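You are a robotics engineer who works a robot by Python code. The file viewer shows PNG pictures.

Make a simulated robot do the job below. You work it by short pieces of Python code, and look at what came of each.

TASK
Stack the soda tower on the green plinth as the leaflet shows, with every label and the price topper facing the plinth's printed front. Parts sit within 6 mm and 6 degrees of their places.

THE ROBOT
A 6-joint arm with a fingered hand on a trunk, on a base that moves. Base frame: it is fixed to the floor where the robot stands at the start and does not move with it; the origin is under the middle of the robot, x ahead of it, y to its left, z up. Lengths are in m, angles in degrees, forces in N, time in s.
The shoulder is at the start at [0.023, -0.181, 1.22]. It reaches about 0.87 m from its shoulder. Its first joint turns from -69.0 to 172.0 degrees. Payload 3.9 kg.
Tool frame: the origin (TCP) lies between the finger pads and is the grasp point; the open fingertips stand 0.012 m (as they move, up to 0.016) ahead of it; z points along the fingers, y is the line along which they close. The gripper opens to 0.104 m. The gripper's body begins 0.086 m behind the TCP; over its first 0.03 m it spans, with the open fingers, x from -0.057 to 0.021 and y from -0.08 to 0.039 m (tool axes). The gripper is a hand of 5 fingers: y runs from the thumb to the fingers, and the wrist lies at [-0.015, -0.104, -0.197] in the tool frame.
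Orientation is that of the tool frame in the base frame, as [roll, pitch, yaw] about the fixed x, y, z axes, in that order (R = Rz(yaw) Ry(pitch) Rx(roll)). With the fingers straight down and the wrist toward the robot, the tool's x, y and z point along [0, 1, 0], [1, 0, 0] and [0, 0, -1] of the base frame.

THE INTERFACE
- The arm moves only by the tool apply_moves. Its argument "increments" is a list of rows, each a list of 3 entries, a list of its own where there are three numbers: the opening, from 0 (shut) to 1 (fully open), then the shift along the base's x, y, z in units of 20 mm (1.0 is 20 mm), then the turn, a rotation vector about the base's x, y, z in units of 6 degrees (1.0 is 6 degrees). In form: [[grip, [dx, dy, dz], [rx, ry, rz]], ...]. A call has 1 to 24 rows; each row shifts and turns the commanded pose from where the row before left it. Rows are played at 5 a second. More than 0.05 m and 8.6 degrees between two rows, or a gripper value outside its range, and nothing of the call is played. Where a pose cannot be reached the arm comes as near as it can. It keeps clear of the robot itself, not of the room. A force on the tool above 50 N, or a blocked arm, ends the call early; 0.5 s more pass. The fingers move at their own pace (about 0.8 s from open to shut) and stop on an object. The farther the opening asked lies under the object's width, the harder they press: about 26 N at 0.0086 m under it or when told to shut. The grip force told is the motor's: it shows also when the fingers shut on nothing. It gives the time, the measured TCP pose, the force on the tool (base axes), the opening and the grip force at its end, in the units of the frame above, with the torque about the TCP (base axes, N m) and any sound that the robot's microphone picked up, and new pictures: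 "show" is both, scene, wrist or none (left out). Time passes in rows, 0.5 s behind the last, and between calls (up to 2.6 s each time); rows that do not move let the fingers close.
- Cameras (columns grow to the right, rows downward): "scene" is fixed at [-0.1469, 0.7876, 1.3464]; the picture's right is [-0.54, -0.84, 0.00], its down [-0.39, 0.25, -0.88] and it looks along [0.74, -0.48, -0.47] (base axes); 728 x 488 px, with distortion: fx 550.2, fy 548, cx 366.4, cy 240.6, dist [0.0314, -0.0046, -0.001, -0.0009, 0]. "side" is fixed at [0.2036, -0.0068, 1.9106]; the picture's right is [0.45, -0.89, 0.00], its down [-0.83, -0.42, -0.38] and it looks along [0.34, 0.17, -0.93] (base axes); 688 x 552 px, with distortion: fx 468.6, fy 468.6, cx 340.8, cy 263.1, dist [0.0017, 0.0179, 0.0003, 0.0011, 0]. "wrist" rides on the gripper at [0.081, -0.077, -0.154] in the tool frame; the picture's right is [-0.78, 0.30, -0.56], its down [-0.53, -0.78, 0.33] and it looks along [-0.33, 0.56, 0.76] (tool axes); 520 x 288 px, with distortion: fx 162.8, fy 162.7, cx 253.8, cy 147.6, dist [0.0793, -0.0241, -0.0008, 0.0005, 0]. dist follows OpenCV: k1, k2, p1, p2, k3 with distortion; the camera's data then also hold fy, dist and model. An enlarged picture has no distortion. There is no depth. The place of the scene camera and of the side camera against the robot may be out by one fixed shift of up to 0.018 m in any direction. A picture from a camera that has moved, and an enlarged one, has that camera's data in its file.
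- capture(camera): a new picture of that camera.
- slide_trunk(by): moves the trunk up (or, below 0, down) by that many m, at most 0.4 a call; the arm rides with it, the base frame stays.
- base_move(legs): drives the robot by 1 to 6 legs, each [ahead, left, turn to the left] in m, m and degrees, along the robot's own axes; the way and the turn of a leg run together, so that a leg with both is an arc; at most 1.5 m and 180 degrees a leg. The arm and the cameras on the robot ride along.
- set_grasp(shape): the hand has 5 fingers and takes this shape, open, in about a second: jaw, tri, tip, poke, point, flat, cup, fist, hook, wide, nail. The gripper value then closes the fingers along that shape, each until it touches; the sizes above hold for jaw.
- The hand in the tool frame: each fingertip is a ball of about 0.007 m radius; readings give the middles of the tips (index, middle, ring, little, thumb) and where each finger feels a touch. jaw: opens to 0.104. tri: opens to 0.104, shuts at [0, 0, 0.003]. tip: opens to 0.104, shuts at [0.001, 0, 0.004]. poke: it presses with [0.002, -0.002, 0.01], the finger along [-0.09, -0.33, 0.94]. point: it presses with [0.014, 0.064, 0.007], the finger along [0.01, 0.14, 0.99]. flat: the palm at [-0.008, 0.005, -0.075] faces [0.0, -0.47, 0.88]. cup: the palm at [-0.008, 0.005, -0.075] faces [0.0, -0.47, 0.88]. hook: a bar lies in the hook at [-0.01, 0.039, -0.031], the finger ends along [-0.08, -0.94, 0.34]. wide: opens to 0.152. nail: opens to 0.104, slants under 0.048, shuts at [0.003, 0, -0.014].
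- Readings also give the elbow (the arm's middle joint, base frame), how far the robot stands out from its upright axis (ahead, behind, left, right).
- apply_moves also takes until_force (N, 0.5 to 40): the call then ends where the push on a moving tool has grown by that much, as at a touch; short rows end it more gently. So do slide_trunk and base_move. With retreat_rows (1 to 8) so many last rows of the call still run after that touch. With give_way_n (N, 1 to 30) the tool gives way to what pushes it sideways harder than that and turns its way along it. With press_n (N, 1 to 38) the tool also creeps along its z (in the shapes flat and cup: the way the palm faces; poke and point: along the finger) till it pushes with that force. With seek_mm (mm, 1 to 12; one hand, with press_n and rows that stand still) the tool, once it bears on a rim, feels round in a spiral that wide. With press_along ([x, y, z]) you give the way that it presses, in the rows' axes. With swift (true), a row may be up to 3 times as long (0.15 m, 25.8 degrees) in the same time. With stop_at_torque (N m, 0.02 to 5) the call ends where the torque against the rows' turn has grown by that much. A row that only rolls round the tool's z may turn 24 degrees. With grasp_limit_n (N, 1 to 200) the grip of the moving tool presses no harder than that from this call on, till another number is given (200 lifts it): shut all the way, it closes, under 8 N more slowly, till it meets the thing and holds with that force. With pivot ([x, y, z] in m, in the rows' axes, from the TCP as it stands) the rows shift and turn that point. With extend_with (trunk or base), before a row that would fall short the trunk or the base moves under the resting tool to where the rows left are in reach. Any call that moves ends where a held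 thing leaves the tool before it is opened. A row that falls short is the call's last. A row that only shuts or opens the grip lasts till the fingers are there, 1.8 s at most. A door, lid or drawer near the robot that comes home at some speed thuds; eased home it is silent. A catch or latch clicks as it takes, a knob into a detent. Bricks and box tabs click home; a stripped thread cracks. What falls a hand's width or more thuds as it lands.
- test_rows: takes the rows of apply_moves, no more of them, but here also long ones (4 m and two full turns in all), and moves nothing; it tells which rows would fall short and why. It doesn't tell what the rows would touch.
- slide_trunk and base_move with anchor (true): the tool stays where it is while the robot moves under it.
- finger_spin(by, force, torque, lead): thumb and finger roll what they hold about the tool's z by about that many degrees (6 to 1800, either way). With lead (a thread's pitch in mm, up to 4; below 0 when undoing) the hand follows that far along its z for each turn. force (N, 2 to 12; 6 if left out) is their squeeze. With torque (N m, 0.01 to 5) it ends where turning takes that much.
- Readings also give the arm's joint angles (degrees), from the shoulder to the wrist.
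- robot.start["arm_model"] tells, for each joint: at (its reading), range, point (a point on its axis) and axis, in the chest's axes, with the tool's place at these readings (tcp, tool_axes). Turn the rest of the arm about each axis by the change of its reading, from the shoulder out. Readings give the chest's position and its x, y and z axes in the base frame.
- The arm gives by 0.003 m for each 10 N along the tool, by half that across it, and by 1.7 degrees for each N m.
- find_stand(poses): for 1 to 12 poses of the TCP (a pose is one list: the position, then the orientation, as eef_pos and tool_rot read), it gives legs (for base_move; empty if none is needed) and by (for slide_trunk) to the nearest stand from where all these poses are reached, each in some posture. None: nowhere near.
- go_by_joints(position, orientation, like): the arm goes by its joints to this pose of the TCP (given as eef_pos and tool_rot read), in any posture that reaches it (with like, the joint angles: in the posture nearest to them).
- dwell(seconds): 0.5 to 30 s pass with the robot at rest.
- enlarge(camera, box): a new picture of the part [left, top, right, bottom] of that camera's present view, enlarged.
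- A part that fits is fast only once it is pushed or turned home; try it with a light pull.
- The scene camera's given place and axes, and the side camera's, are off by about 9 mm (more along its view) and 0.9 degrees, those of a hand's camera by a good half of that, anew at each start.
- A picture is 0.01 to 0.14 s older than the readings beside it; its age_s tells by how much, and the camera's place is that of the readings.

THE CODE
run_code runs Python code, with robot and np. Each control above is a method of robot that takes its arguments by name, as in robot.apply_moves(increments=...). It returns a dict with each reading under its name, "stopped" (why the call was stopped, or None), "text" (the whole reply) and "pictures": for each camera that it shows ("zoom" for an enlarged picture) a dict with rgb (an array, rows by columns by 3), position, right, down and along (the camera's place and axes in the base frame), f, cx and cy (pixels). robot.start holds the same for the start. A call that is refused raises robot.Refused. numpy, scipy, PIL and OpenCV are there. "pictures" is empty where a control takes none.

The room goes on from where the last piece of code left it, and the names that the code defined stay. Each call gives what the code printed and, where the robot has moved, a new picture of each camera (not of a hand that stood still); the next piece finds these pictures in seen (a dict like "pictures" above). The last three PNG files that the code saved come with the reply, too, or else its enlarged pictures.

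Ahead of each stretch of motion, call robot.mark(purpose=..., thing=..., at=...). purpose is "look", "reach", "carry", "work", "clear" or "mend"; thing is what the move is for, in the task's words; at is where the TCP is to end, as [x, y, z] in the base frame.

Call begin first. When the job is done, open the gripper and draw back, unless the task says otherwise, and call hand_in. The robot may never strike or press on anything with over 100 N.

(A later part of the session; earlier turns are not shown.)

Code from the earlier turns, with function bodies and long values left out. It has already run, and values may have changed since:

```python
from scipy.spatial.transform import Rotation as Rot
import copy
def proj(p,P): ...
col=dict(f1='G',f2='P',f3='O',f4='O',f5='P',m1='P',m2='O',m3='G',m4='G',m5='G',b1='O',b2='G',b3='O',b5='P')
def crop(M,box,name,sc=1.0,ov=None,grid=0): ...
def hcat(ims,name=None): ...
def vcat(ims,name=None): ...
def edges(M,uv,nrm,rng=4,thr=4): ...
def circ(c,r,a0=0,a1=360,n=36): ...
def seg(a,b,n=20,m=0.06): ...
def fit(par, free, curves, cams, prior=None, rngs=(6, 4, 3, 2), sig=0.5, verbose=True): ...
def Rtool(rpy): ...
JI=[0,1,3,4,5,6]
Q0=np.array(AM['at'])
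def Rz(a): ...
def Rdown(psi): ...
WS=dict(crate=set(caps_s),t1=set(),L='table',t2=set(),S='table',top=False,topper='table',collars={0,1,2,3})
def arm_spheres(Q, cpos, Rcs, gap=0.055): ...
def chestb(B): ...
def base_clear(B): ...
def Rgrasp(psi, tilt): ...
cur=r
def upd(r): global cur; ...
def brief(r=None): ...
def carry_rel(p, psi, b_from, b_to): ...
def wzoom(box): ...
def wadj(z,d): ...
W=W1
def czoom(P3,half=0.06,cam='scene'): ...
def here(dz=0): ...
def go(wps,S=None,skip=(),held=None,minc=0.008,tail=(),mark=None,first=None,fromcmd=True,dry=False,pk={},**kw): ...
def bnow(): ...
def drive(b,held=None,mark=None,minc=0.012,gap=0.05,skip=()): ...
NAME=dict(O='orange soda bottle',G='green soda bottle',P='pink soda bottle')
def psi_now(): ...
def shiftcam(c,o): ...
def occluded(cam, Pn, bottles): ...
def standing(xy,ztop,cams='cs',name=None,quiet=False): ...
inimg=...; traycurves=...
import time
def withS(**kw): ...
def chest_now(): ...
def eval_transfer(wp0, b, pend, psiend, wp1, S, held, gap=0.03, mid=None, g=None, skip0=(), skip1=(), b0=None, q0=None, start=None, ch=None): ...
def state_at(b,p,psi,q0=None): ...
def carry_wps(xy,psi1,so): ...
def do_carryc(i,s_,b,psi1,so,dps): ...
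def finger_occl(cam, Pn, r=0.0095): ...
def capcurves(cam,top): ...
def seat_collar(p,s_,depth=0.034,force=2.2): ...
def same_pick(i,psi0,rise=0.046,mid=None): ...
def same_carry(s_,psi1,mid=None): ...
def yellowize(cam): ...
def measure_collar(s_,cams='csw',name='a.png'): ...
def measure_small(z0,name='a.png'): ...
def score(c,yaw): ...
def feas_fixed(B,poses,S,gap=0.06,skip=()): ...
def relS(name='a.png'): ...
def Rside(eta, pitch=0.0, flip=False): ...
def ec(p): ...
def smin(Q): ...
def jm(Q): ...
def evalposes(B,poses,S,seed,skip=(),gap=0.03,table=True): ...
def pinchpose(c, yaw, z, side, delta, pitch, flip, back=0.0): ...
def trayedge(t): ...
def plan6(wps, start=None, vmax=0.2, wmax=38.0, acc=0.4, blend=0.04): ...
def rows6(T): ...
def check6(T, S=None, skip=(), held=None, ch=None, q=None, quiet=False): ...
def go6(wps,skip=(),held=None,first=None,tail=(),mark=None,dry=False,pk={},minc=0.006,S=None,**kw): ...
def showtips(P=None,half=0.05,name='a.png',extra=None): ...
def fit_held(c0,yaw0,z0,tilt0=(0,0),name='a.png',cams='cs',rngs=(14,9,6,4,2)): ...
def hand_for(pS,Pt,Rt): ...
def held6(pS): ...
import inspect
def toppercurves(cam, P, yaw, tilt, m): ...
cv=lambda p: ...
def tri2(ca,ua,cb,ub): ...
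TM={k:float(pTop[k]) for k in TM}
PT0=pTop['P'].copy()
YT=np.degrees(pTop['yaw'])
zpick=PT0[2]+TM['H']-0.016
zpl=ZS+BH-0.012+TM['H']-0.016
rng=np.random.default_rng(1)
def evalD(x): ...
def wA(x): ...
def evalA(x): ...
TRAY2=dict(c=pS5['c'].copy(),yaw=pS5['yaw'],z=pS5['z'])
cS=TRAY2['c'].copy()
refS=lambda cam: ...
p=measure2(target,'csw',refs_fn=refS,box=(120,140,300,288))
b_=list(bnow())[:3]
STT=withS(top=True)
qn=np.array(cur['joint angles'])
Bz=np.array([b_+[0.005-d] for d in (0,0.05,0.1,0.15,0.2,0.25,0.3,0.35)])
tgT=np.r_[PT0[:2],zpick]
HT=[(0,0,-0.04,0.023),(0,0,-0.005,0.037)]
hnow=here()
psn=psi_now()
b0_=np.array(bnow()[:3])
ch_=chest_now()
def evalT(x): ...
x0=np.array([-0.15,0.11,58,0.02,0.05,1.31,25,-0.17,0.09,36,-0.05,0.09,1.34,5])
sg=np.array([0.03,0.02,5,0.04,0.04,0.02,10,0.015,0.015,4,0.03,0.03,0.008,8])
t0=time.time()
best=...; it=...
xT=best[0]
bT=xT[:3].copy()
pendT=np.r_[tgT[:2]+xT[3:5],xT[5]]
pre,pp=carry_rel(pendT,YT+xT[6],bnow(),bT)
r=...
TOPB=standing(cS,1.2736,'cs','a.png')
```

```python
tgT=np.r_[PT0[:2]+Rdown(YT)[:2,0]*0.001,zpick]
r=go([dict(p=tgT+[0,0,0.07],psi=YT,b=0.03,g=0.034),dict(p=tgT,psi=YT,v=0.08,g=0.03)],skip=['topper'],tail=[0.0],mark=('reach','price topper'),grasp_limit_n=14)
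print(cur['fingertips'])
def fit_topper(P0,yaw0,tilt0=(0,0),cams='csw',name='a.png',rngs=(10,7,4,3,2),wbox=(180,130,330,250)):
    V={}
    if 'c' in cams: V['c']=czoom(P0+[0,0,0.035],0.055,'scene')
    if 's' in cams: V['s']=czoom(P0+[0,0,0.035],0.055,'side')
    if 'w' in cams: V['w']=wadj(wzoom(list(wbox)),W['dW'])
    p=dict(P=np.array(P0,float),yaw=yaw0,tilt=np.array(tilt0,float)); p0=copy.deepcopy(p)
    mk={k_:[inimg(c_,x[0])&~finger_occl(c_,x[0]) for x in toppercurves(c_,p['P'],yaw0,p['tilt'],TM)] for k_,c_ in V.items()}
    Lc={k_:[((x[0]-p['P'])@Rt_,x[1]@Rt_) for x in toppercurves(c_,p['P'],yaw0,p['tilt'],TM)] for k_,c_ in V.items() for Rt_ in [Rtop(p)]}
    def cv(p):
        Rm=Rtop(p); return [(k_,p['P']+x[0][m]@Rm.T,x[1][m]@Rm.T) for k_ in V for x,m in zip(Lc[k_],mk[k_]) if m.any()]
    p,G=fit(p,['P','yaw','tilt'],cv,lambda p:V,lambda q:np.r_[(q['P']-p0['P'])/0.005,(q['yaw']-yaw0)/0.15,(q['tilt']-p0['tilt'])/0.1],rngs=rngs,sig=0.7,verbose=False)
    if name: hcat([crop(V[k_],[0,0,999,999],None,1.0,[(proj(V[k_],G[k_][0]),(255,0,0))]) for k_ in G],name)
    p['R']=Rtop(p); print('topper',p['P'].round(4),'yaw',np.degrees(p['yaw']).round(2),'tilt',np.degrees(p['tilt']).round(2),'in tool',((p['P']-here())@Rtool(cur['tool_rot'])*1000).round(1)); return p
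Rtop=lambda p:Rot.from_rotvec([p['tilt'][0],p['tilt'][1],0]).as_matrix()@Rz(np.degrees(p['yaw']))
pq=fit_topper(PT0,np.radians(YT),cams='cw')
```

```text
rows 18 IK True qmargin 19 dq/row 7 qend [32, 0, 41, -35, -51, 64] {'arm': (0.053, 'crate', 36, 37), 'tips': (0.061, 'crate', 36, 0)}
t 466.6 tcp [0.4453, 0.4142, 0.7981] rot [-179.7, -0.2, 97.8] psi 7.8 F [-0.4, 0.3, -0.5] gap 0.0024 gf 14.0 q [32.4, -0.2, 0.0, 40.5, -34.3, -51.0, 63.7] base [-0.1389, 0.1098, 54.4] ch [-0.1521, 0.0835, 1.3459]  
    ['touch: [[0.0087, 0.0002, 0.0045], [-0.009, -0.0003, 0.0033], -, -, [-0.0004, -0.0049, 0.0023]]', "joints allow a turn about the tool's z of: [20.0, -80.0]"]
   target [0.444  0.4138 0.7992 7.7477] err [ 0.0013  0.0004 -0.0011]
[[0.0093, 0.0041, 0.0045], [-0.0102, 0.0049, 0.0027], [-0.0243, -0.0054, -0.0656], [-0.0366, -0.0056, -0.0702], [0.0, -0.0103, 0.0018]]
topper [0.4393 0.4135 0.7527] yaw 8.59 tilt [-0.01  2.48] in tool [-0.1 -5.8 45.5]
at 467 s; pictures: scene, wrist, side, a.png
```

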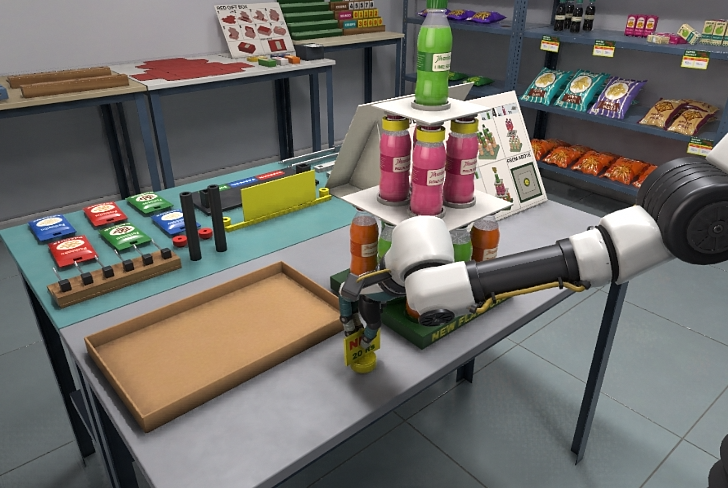

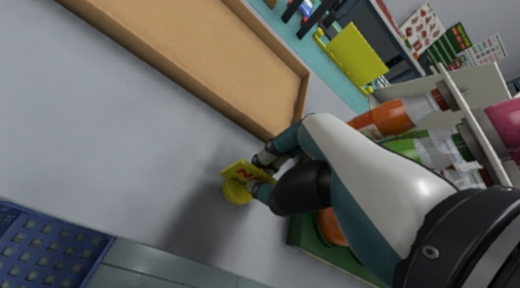

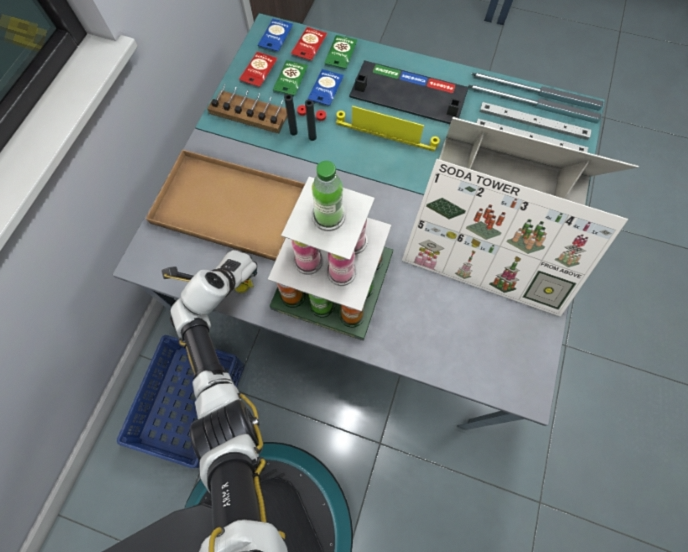

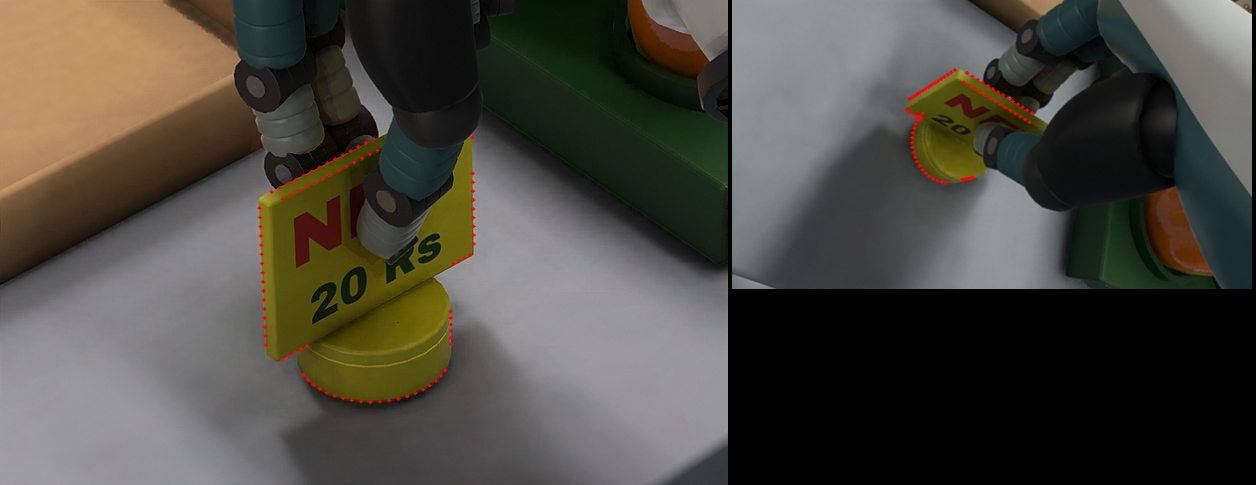

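```python
WS['topper']='held'; hnow=here(); psn=psi_now(); b0_=np.array(bnow()[:3]); ch_=chest_now(); qn=np.array(cur['joint angles'])
cT=TOPB[:2].copy(); ZC3=1.2735; zpl=ZC3-0.0125+0.0455; print(zpl)
def evalU(x):
    Y2=x[0:3]; so2=x[3:5]; z2_=x[5]; dps2=x[6]
    if base_clear(np.array([Y2])).min()<0.035: return None
    f=eval_transfer([dict(p=hnow+[0,0,0.08],psi=psn,b=0.04)],Y2,np.r_[cT+so2,z2_],8+dps2,[dict(p=np.r_[cT,zpl+0.036],psi=8,b=0.01),dict(p=np.r_[cT,zpl+0.02],psi=8)],WS,HT,gap=0.03,g=0.,b0=b0_,q0=qn,start=dict(p=hnow,psi=psn,g=0.),ch=ch_,skip1=('top',))
    if not f: return None
    f['s']=min(f['drive']*350,f['a']*400,f['held']*500,f['heldA']*350,f['qm']*1.05,f['qe'],10+f['el']*600,22)-0.1*sum(f['rows'])-6*np.linalg.norm(b0_[:2]-Y2[:2])-0.02*abs(b0_[2]-Y2[2]); return f
x0=np.array([-0.18,0.095,36,-0.03,0.07,1.342,12]); sg=np.array([0.015,0.015,4,0.03,0.03,0.008,8]); t0=time.time(); best=None
for it in range(900):
    x=(x0 if best is None else best[0])+sg*rng.normal(size=7)*(rng.random(7)<0.6)*(1 if it<400 else 0.5 if it<700 else 0.25)*(it>0); x[5]=np.clip(x[5],zpl+0.034,zpl+0.05); x[0]=max(x[0],-0.2)
    e=evalU(x)
    if e and (best is None or e['s']>best[1]['s']): best=(x,e)
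    if time.time()-t0>100: break
print(it,best[0].round(3),best[1]); xU=best[0]
```

```text
1.3065000000000002
899 [-0.178  0.109 34.307 -0.02   0.058  1.355 -3.318] {'drive': 0.077, 'a': 0.054, 'c': 0.216, 'held': 0.038, 'heldA': 0.08, 'base': 0.037, 'qm': 16.360687813993742, 'qe': 17.24653647252012, 'el': 0.03330046394917913, 'rows': (17, 5), 'pre': array([0.483, 0.502, 1.355]), 'pp': np.float64(24.8), 'qend': array([ 82.,   7.,  51., -11., -98.,  15.]), 's': np.float64(14.34500363259245)}
at 467 s; pictures: none, as the robot has not moved
```

```python
Y2=xU[:3].copy(); pendU=np.r_[cT+xU[3:5],1.348]; pre,pp=carry_rel(pendU,8+xU[6]+3,bnow(),Y2)
r=go([dict(p=here()+[0,0,0.08],psi=psi_now(),b=0.04),dict(p=pre,psi=pp)],held=HT,mark=('carry','price topper'),pk=dict(acc=0.35))
print(cur.get('touch'),cur['fingertips'])
if r and not r['stopped'] and cur.get('touch') and cur['touch'][4] is not None:
    r=drive(Y2,held=HT,mark=('carry','price topper',pendU),minc=0.02,gap=0.03)
Pg=here()+Rtool(cur['tool_rot'])@[-0.0001,-0.0058,0.0455]
pq=fit_topper(Pg,np.radians(psi_now()+0.8),(0,0.043),cams='sw')
```

```text
rows 17 IK True qmargin 17 dq/row 9 qend [87, 0, 43, -15, -96, 20] {'arm': (0.054, 'L', 4, 27), 'tips': (0.061, 'crate', 0, 0), 'held': (0.08, (-1, 1), 4, 1)}
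t 471.2 tcp [0.4823, 0.5019, 1.3472] rot [-179.9, -0.5, 117.4] psi 27.4 F [-0.1, 0.0, -0.6] gap 0.0024 gf 14.0 q [86.3, 0.1, 0.0, 45.6, -15.7, -97.4, 20.3] base [-0.1389, 0.1098, 54.4] ch [-0.1511, 0.0847, 1.3463]  
    ['touch: [[0.009, 0.0007, 0.0026], [-0.0104, 0.0012, 0.0031], -, -, [0.0, -0.0036, 0.0017]]', "joints allow a turn about the tool's z of: [30.0, -60.0]"]
   target [ 0.4833  0.5024  1.348  27.7748] err [-0.001  -0.0005 -0.0008]
[[0.009, 0.0007, 0.0026], [-0.0104, 0.0012, 0.0031], None, None, [0.0, -0.0036, 0.0017]] [[0.0093, 0.0041, 0.0045], [-0.0091, 0.0049, 0.004], [-0.0252, -0.0037, -0.0666], [-0.0371, -0.0054, -0.0706], [-0.0004, -0.0092, 0.002]]
  base leg [ -0.028   0.027 -20.093] tcp end [0.538 0.266 1.351] {'arm': (0.093, 'top', 20, 40), 'tips': (0.074, 'top', 20, 1), 'held': (0.037, 'top', 20, 0), 'base': 0.037}
t 472.8 tcp [0.5422, 0.268, 1.3461] rot [-179.7, -0.5, 98.2] psi 8.2 F [-0.9, -0.5, -0.5] gap 0.0017 gf 14.4 q [86.5, 0.1, 0.0, 45.3, -15.3, -97.4, 19.9] base [-0.174, 0.1095, 34.9] ch [-0.1956, 0.0893, 1.3462]  
    ['touch: [[0.0084, 0.0002, 0.0032], [-0.0086, 0.0012, 0.0034], -, -, [-0.0001, -0.0047, 0.0026]]']
topper [0.5373 0.2685 1.2964] yaw 13.29 tilt [1.34 4.24] in tool [ 0.8 -4.5 49.7]
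at 473 s; pictures: scene, wrist, side, a.png
```

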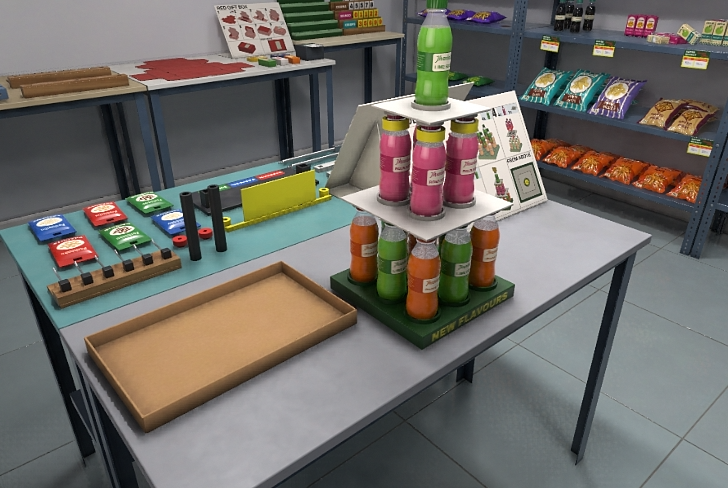

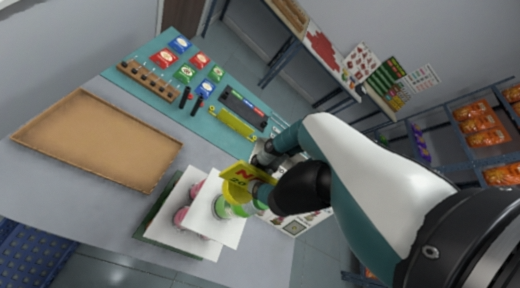

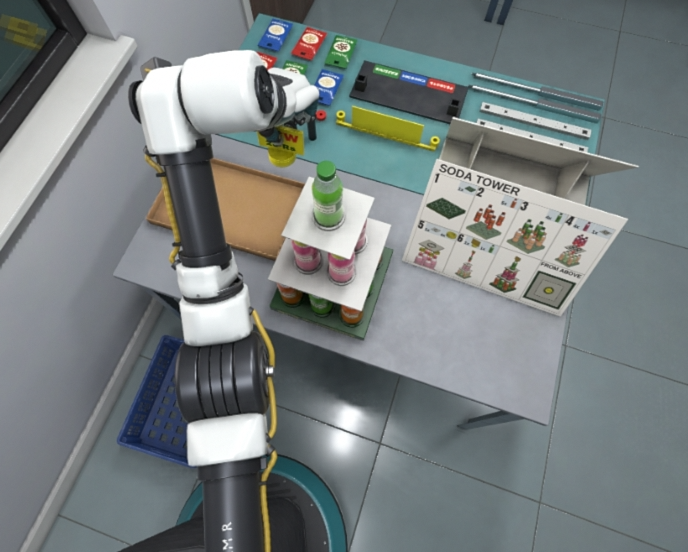

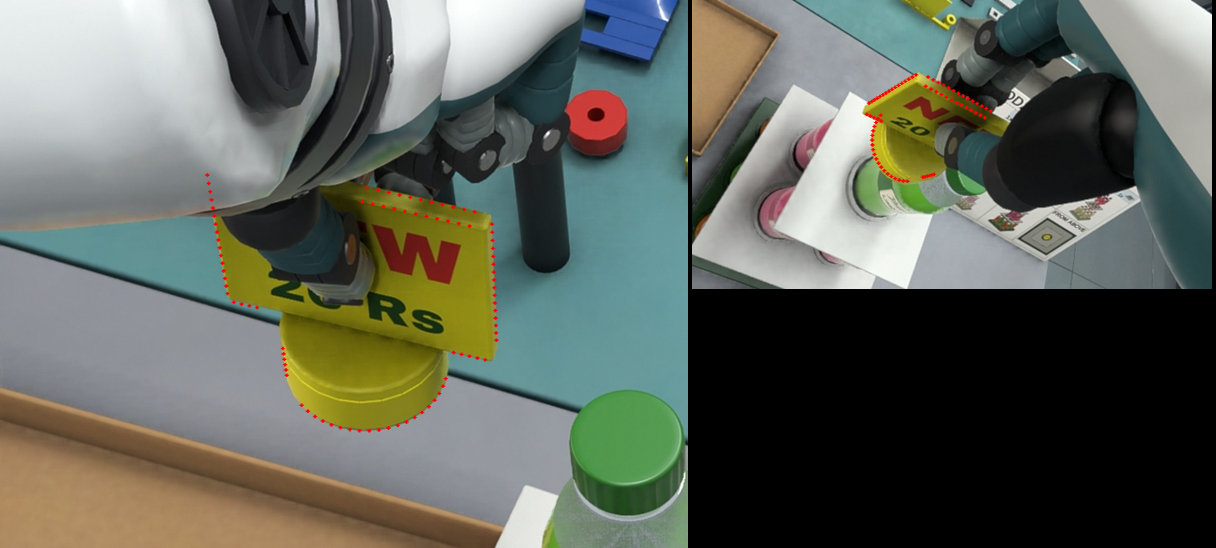

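```python
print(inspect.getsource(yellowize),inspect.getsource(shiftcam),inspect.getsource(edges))
zs_=czoom(pq['P']+[0,0,0.03],0.045,'side'); zw_=wadj(wzoom([205,140,292,215]),W['dW'])
hcat([crop(zs_,[0,0,999,999],None,1.4),crop(zw_,[0,0,999,999],None,2.2)],'a.png'); print(zs_['rgb'].shape,zw_['rgb'].shape)
```

```text
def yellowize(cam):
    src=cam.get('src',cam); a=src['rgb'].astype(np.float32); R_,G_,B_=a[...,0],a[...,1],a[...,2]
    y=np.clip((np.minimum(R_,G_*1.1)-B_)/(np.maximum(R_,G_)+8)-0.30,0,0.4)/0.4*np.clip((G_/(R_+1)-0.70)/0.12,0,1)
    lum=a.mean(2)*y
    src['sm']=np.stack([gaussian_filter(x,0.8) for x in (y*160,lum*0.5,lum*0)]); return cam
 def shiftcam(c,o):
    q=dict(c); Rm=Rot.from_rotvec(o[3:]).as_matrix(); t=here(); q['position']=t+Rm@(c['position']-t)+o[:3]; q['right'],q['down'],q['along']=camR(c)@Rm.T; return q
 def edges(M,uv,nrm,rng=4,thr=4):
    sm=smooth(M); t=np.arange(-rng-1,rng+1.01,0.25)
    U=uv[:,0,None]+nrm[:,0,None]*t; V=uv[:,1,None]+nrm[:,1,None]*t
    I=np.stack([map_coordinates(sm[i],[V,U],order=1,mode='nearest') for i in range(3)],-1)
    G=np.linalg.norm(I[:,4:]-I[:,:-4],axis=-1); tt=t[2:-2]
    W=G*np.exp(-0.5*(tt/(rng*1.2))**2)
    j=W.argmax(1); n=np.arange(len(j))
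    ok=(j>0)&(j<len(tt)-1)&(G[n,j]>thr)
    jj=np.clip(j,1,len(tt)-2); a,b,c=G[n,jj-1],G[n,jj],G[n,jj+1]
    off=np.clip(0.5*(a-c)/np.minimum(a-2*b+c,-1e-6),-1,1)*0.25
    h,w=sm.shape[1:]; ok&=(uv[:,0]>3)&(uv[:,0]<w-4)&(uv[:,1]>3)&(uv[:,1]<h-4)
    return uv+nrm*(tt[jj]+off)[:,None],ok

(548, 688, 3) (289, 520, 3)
at 473 s; pictures: none, as the robot has not moved
```

```python
def topcurves2(cam,P,Rm,m):
    # local curves, with a flag for silhouette edges; x = card normal (backward)
    cl=Rm.T@(cam['position']-P); sx=np.sign(cl[0]); sy=np.sign(cl[1]); t,w,H,hb,rb=m['t'],m['w'],m['H'],m['hb'],m['rb']; az=np.degrees(np.arctan2(cl[1],cl[0])); C=[]
    C.append(seg([-sx*t,-w,H],[-sx*t,w,H],30))
    C.append(seg([sx*t,-sy*w,hb],[sx*t,-sy*w,H],24)); C.append(seg([-sx*t,sy*w,hb],[-sx*t,sy*w,H],24))
    C.append(seg([sx*t,sy*(rb+0.002),hb],[sx*t,sy*w,hb],8,0.12)); C.append(seg([sx*t,-sy*(rb+0.004),hb],[sx*t,-sy*w,hb],8,0.12))
    C.append(circ([0,0,0],rb,az-80,az+80,36))
    for s_ in (-1,1):
        a=np.radians(az+s_*90); e=np.array([np.cos(a),np.sin(a),0])*rb
        if e[0]*sx>0.002: C.append(seg(e+[0,0,0.001],e+[0,0,hb-0.003],6))
    return C
def arm_occl(cam,Pn):
    Cs,rs=arm_spheres(np.array([cur['joint angles']],float),chest_now()[0][None],chest_now()[1][None],0.03); c=cam['position']; d=Pn-c; L=np.linalg.norm(d,axis=1); d=d/L[:,None]; m=np.zeros(len(Pn),bool)
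    for s,r_ in zip(Cs[0][10:17],rs[10:17]):
        a=((s-c)*d).sum(1); m|=(np.linalg.norm(c+a[:,None]*d-s,axis=1)<r_-0.002)&(a<L)
    return m
def measureT(p0,name='a.png',rngs=(8,5,3,2,2),cams='sw',wp_=1.0):
    V={}; Pc=p0['P']+[0,0,0.025]
    if 's' in cams: V['s']=yellowize(czoom(Pc,0.045,'side'))
    if 'c' in cams: V['c']=yellowize(czoom(Pc,0.045,'scene'))
    V['w']=yellowize(wadj(wzoom([205,140,292,215]),W['dW'])); V['r']=wadj(wzoom([120,140,300,288]),W['dW'])
    top=[np.r_[cT,ZC3]]; C0=traycurves(V['r'],TRAY2['c'],TRAY2['yaw'],TRAY2['z'],W['Sa'],[(0,0)])
    def hid(cam,Pn):
        c=cam['position']; d=Pn-c; d/=np.linalg.norm(d,axis=1)[:,None]; m=np.zeros(len(Pn),bool)
        for s,r_ in ((p0['P']+[0,0,0.008],0.025),(p0['P']+[0,0,0.04],0.04)): m|=np.linalg.norm(c+((s-c)*d).sum(1)[:,None]*d-s,axis=1)<r_
        return m
    refs=[(x[0][mk],x[1][mk]) for x in C0 for mk in [x[2]&inimg(V['r'],x[0])&~occluded(V['r'],x[0],top)&~hid(V['r'],x[0])] if mk.any()]
    R0_=Rtop(p0); Lc={}
    for k_ in V:
        if k_=='r': continue
        Lc[k_]=[]
        for x in topcurves2(V[k_],p0['P'],R0_,TM):
            Pn=p0['P']+x[0]@R0_.T; m=inimg(V[k_],Pn)&~finger_occl(V[k_],Pn)
            if k_=='s': m&=~arm_occl(V[k_],Pn)
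            if m.any(): Lc[k_].append((x[0][m],x[1][m]))
    cm=lambda p:{k_:(shiftcam(c_,p['o']) if k_ in 'wr' else c_) for k_,c_ in V.items()}
    def cv(p):
        Rm=Rtop(p); return [('r',*x) for x in refs]+[(k_,p['P']+x[0]@Rm.T,x[1]@Rm.T) for k_ in Lc for x in Lc[k_]]
    p=dict(P=p0['P'].copy(),yaw=p0['yaw'],tilt=np.array(p0['tilt'],float),o=np.zeros(6))
    p,G=fit(p,['P','yaw','tilt','o'],cv,cm,lambda q:np.r_[(q['P']-p0['P'])/0.005,(q['yaw']-p0['yaw'])/0.15,(q['tilt']-p0['tilt'])/0.1,q['o'][:3]/0.0012*wp_,q['o'][3:]/0.003*wp_],rngs=rngs,sig=0.7,verbose=False)
    Cm=cm(p); p['R']=Rtop(p)
    if name: vcat([hcat([crop(Cm[k_],[0,0,999,999],None,s_,[(proj(Cm[k_],G[k_][0]),(255,0,0))]) for k_,s_ in (('s',1.2),('w',1.7)) if k_ in G],None),crop(Cm['r'],[0,0,999,999],None,1.7,[(proj(Cm['r'],G['r'][0]),(255,0,0))])],name)
    print('topper',p['P'].round(4),'vs cap',((p['P']-np.r_[cT,ZC3])*1000).round(1),'yaw',np.degrees(p['yaw']).round(2),'tilt',np.degrees(p['tilt']).round(2),'in tool',((p['P']-p['o'][:3]-here())@Rtool(cur['tool_rot'])*1000).round(1),'o',(p['o'][:3]*1000).round(1),np.degrees(p['o'][3:]).round(2)); return p
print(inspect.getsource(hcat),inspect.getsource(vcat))
p2=measureT(pq); p3=measureT(p2,rngs=(3,2,2))
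```

```text
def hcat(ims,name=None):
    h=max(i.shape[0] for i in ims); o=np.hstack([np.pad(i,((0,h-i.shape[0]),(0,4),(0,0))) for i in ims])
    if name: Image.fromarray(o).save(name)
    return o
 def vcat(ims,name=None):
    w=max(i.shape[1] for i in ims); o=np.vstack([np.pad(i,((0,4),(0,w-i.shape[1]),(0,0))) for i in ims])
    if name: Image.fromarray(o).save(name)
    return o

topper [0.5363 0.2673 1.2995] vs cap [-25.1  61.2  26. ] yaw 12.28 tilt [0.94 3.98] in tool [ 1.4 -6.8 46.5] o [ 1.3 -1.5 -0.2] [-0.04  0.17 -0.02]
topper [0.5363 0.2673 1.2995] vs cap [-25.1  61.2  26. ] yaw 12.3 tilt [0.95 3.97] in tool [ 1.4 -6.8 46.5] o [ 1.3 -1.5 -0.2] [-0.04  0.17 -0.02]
at 473 s; pictures: a.png
```

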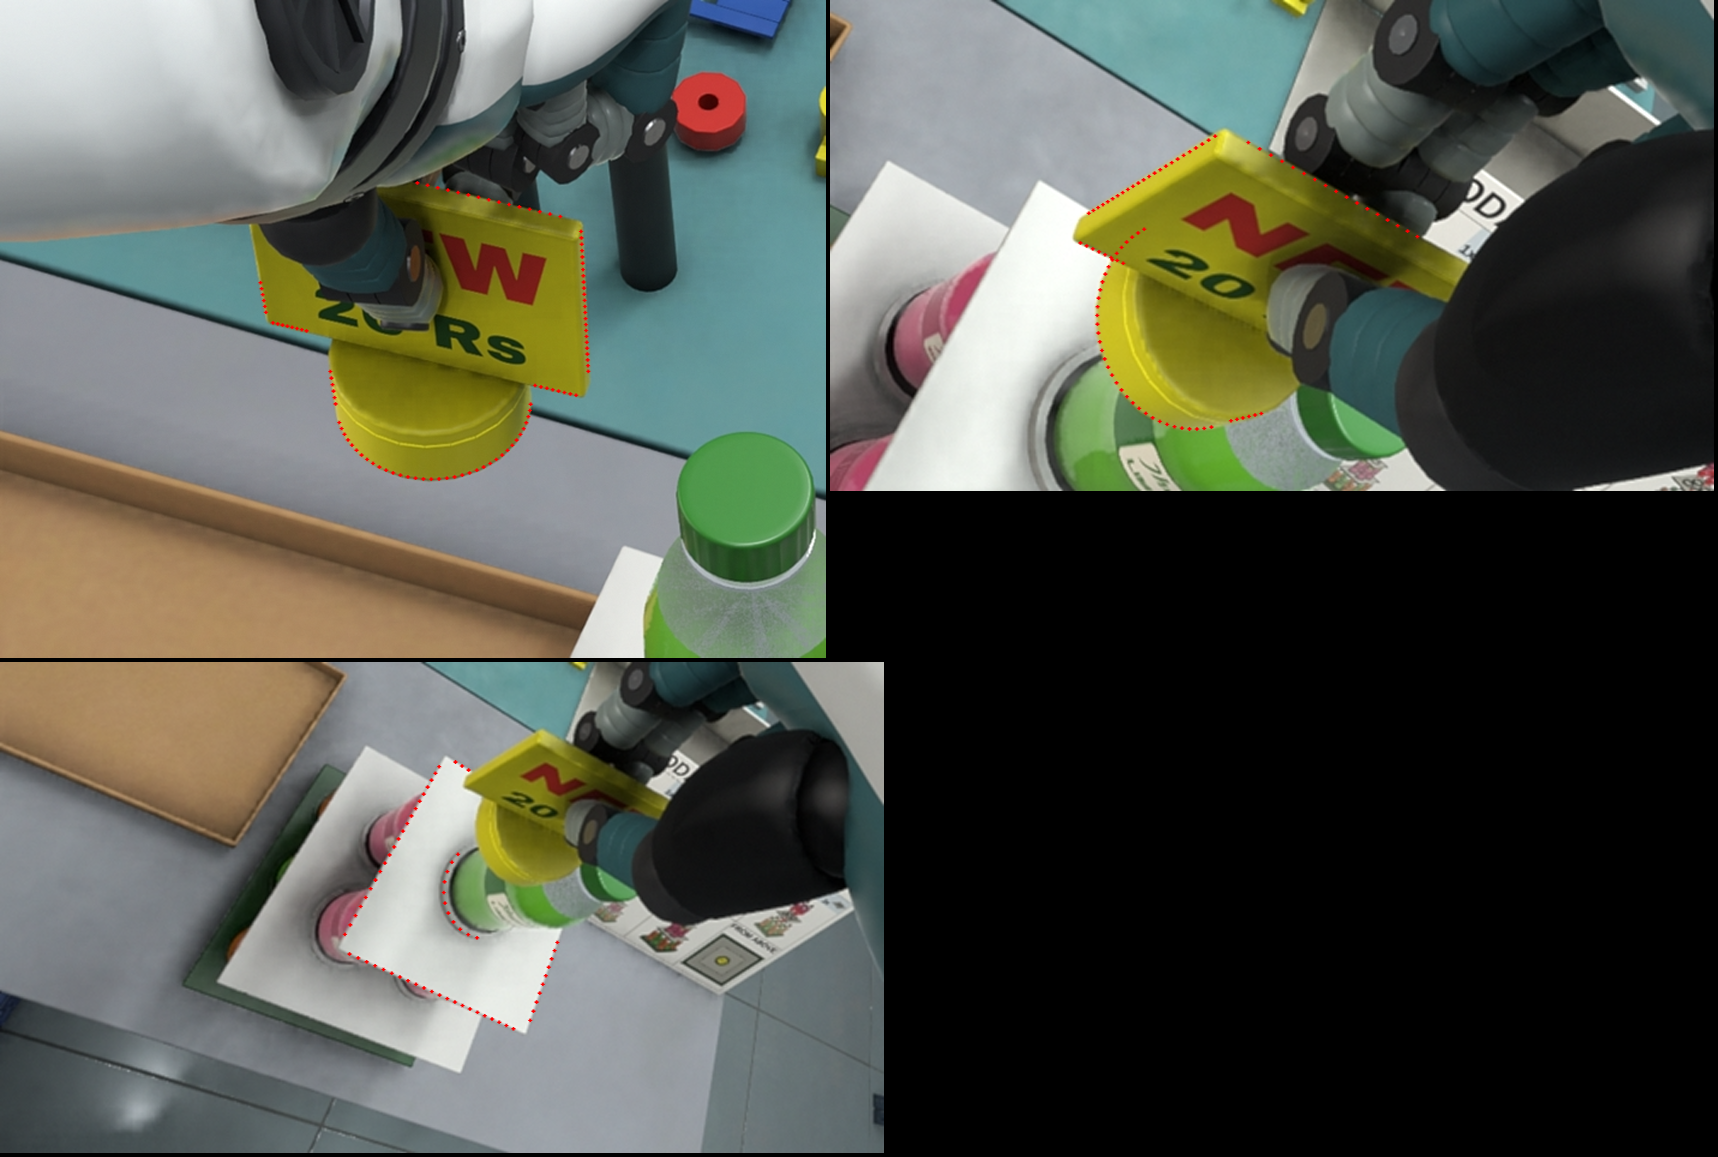

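```python
def hand_forT(p,Pt,yaw=8.07):
    Rh=Rtool(cur['tool_rot']); dR=Rz(yaw)@p['R'].T; return Pt-p['o'][:3]+dR@(here()+p['o'][:3]-p['P']),dR@Rh
pa,Ra=hand_forT(p3,np.r_[cT,ZC3+0.022]); pb,Rb=hand_forT(p3,np.r_[cT,ZC3+0.0065]); print(pa,pb,Rot.from_matrix(Rb).as_euler('xyz',degrees=True))
r=go6([dict(p=pa,R=Ra,b=0.008,v=0.1),dict(p=pb,R=Rb,v=0.05)],mark=('carry','price topper'),pk=dict(acc=0.3))
p4=measureT(dict(P=np.r_[cT,ZC3+0.0065],yaw=np.radians(8.07),tilt=np.zeros(2)),rngs=(12,8,5,3,2)); p4=measureT(p4,rngs=(3,2,2))
```

```text
[0.5641 0.2073 1.3425] [0.5641 0.2073 1.327 ] [176.5029   1.0056  93.9499]
  rows 6 IK True qend [79, 6, 56, -16, -97, 18] {'arm': (0.066, 'top', 12, 37), 'tips': (0.042, 'top', 12, 2), 'trunk': 0.195, 'jm': 17, 'smin': 0.06, 'el': 0.167, 'dq': 3}
t 474.4 tcp [0.5634, 0.2078, 1.3268] rot [176.5, 1.2, 94.2] psi 4.3 F [0.0, 0.3, 0.0] gap 0.0024 gf 14.3 q [79.0, 5.3, 0.0, 56.1, -16.5, -97.6, 17.6] base [-0.174, 0.1094, 34.9] ch [-0.1965, 0.0894, 1.3456]  
    ['touch: [[0.0087, -0.0001, 0.0029], [-0.0088, 0.001, 0.0028], -, -, [0.0003, -0.0055, 0.0025]]', "joints allow a turn about the tool's z of: [50.0, -70.0]"]
   err [-0.0007  0.0005 -0.0002] [-0.2 -0.   0.3]
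topper [0.562  0.2051 1.2793] vs cap [ 0.6 -1.   5.8] yaw 7.94 tilt [-0.21  0.18] in tool [-1.3 -6.2 47.5] o [ 1.7 -0.1  0.2] [ 0.05  0.13 -0.01]
topper [0.562  0.2051 1.2792] vs cap [ 0.6 -1.   5.7] yaw 7.91 tilt [-0.23  0.14] in tool [-1.3 -6.2 47.5] o [ 1.7 -0.1  0.2] [ 0.04  0.13 -0.  ]
at 474 s; pictures: scene, wrist, side, a.png
```

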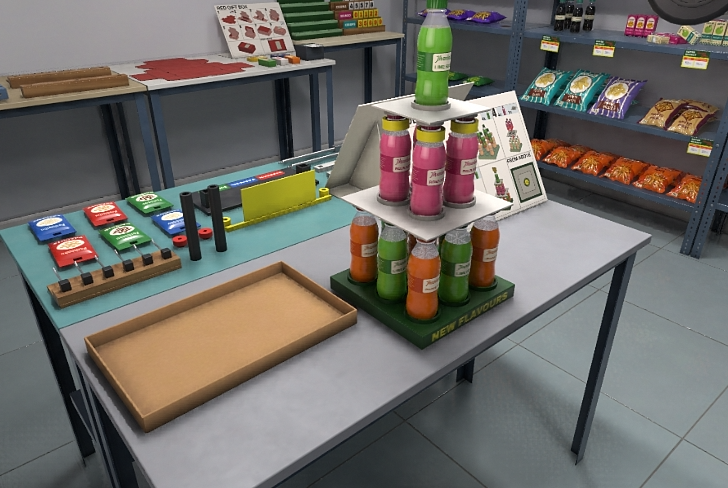

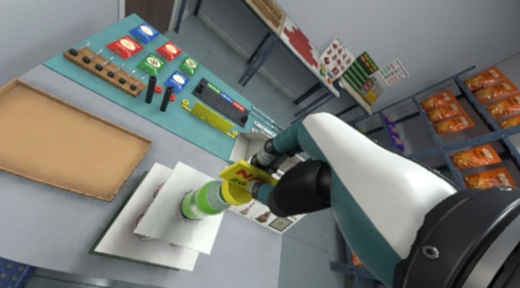

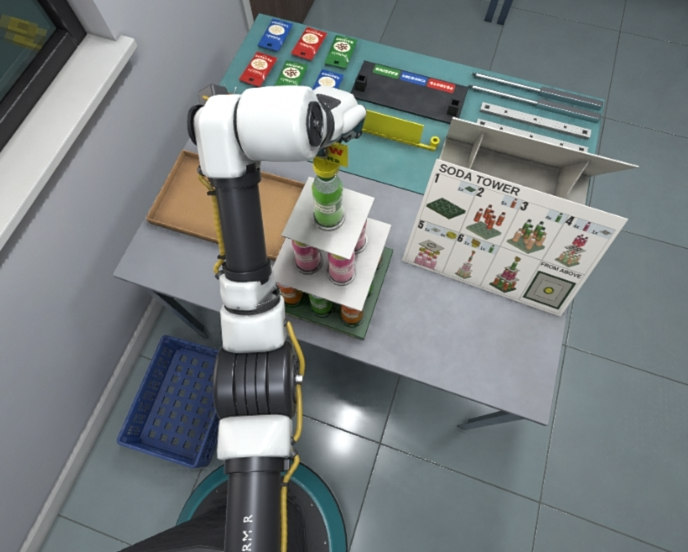

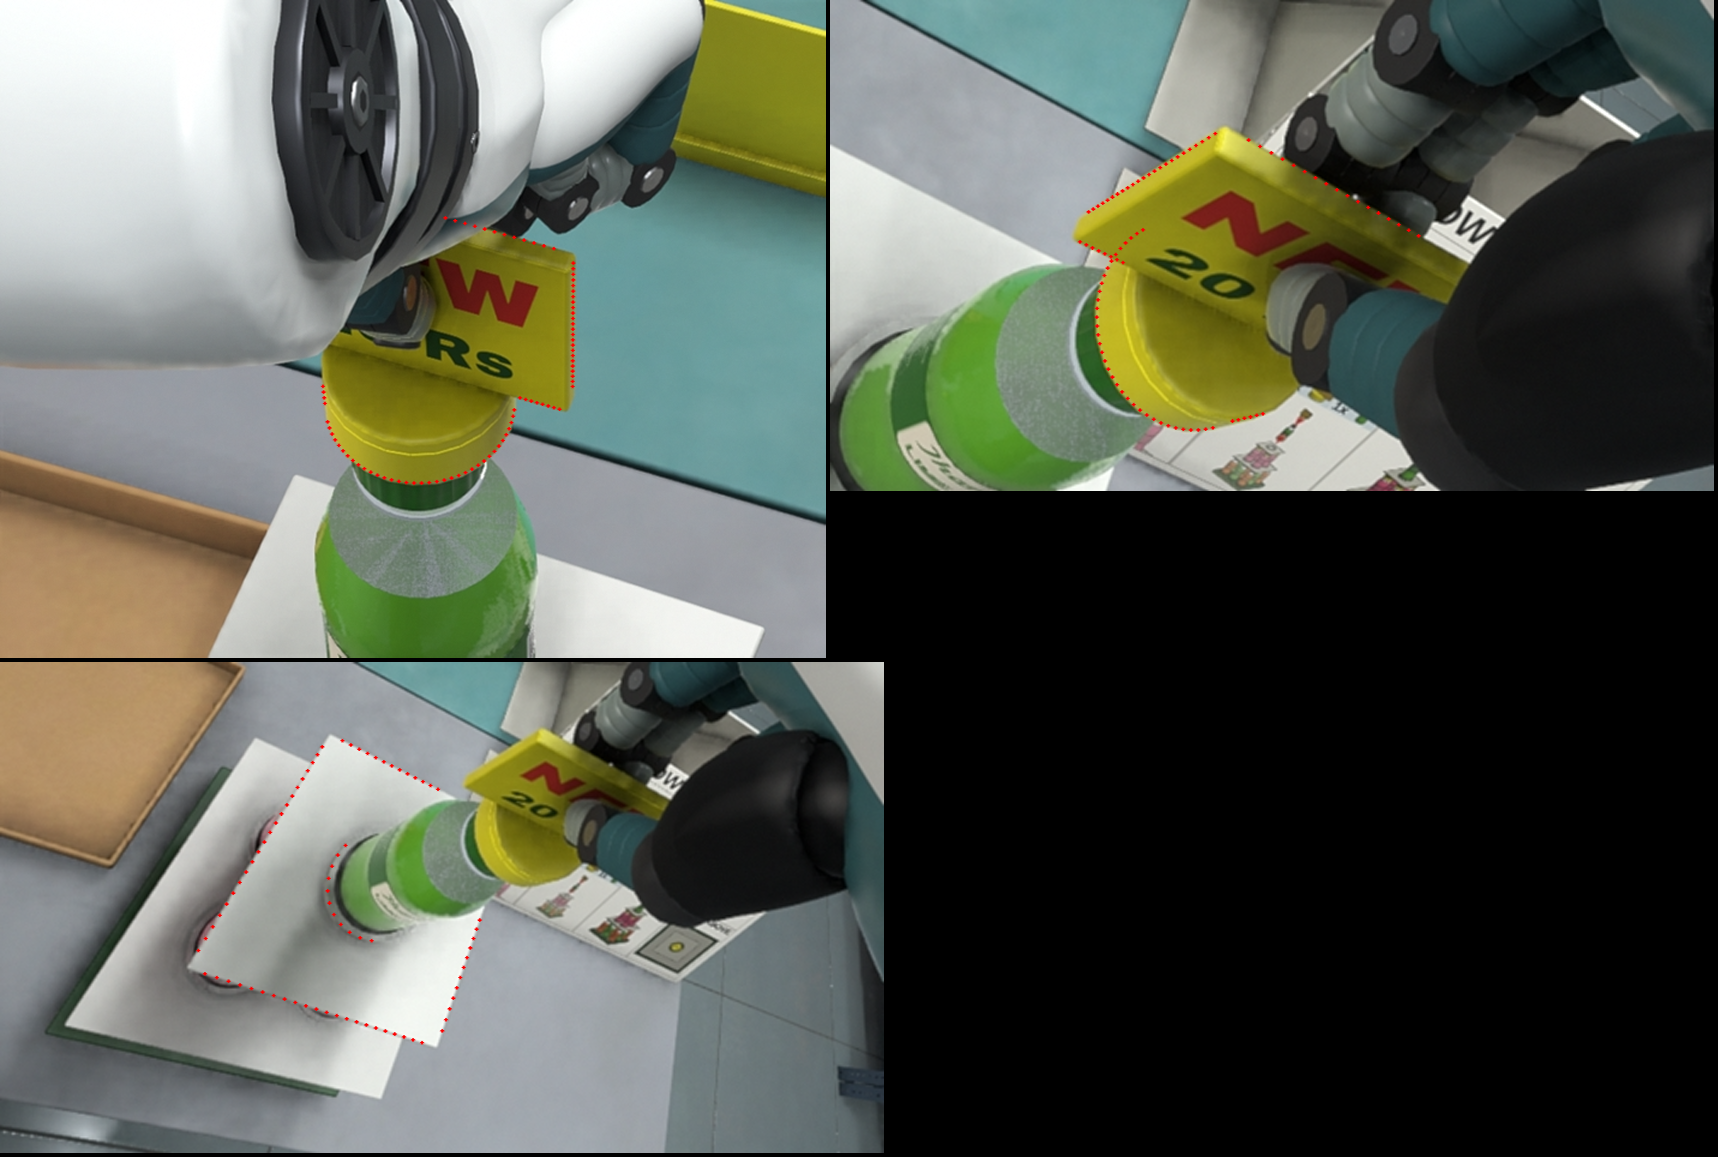

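```python
d_=np.r_[cT-p4['P'][:2],0]*0.9; d_[0]-=0.0003
robot.mark(purpose='carry',thing='price topper',at=(here()+d_+[0,0,-0.018]).tolist())
rows=[[0,((d_/2+[0,0,-0.0015])/0.02).tolist(),[0,0,0]]]*2+[[0,[0,0,-0.0025/0.02],[0,0,0]]]*5+[[0,[0,0,-0.0015/0.02],[0,0,0]]]*2
h0_=here(); r=upd(robot.apply_moves(increments=rows,until_force=2.5)); brief(); print(r['stopped'])
p5=measureT(dict(P=p4['P']+here()-h0_,yaw=p4['yaw'],tilt=p4['tilt']),rngs=(10,6,4,3,2)); p5=measureT(p5,rngs=(3,2,2))
zc_=robot.enlarge(camera='scene',box=[375,0,497,82])['pictures']['zoom']; crop(zc_,[0,0,999,999],'b.png',1.2);
```

```text
t 476.4 tcp [0.563, 0.2097, 1.3099] rot [176.4, 1.0, 94.2] psi 4.3 F [0.4, -1.0, 2.7] gap 0.0019 gf 13.9 q [76.4, 5.3, 0.0, 58.1, -16.3, -96.9, 18.0] base [-0.174, 0.1094, 34.9] ch [-0.1969, 0.0891, 1.3473]  
    ['touch: [[0.0092, 0.0002, 0.0024], [-0.0084, 0.0005, 0.0027], -, -, [0.0009, -0.0046, 0.0028]]', "joints allow a turn about the tool's z of: [50.0, -70.0]"]
None
topper [0.5617 0.2061 1.2632] vs cap [  0.3  -0.1 -10.3] yaw 7.29 tilt [ 0.02 -0.48] in tool [-1.1 -6.2 46.2] o [ 1.9 -1.4 -0.3] [ 0.04  0.13 -0.03]
topper [0.5616 0.206  1.2635] vs cap [  0.2  -0.1 -10. ] yaw 7.4 tilt [ 0.06 -0.5 ] in tool [-1.  -6.3 45.8] o [ 1.8 -1.6 -0.3] [ 0.09  0.1  -0.04]
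at 476 s; pictures: scene, wrist, side, a.png, b.png
```

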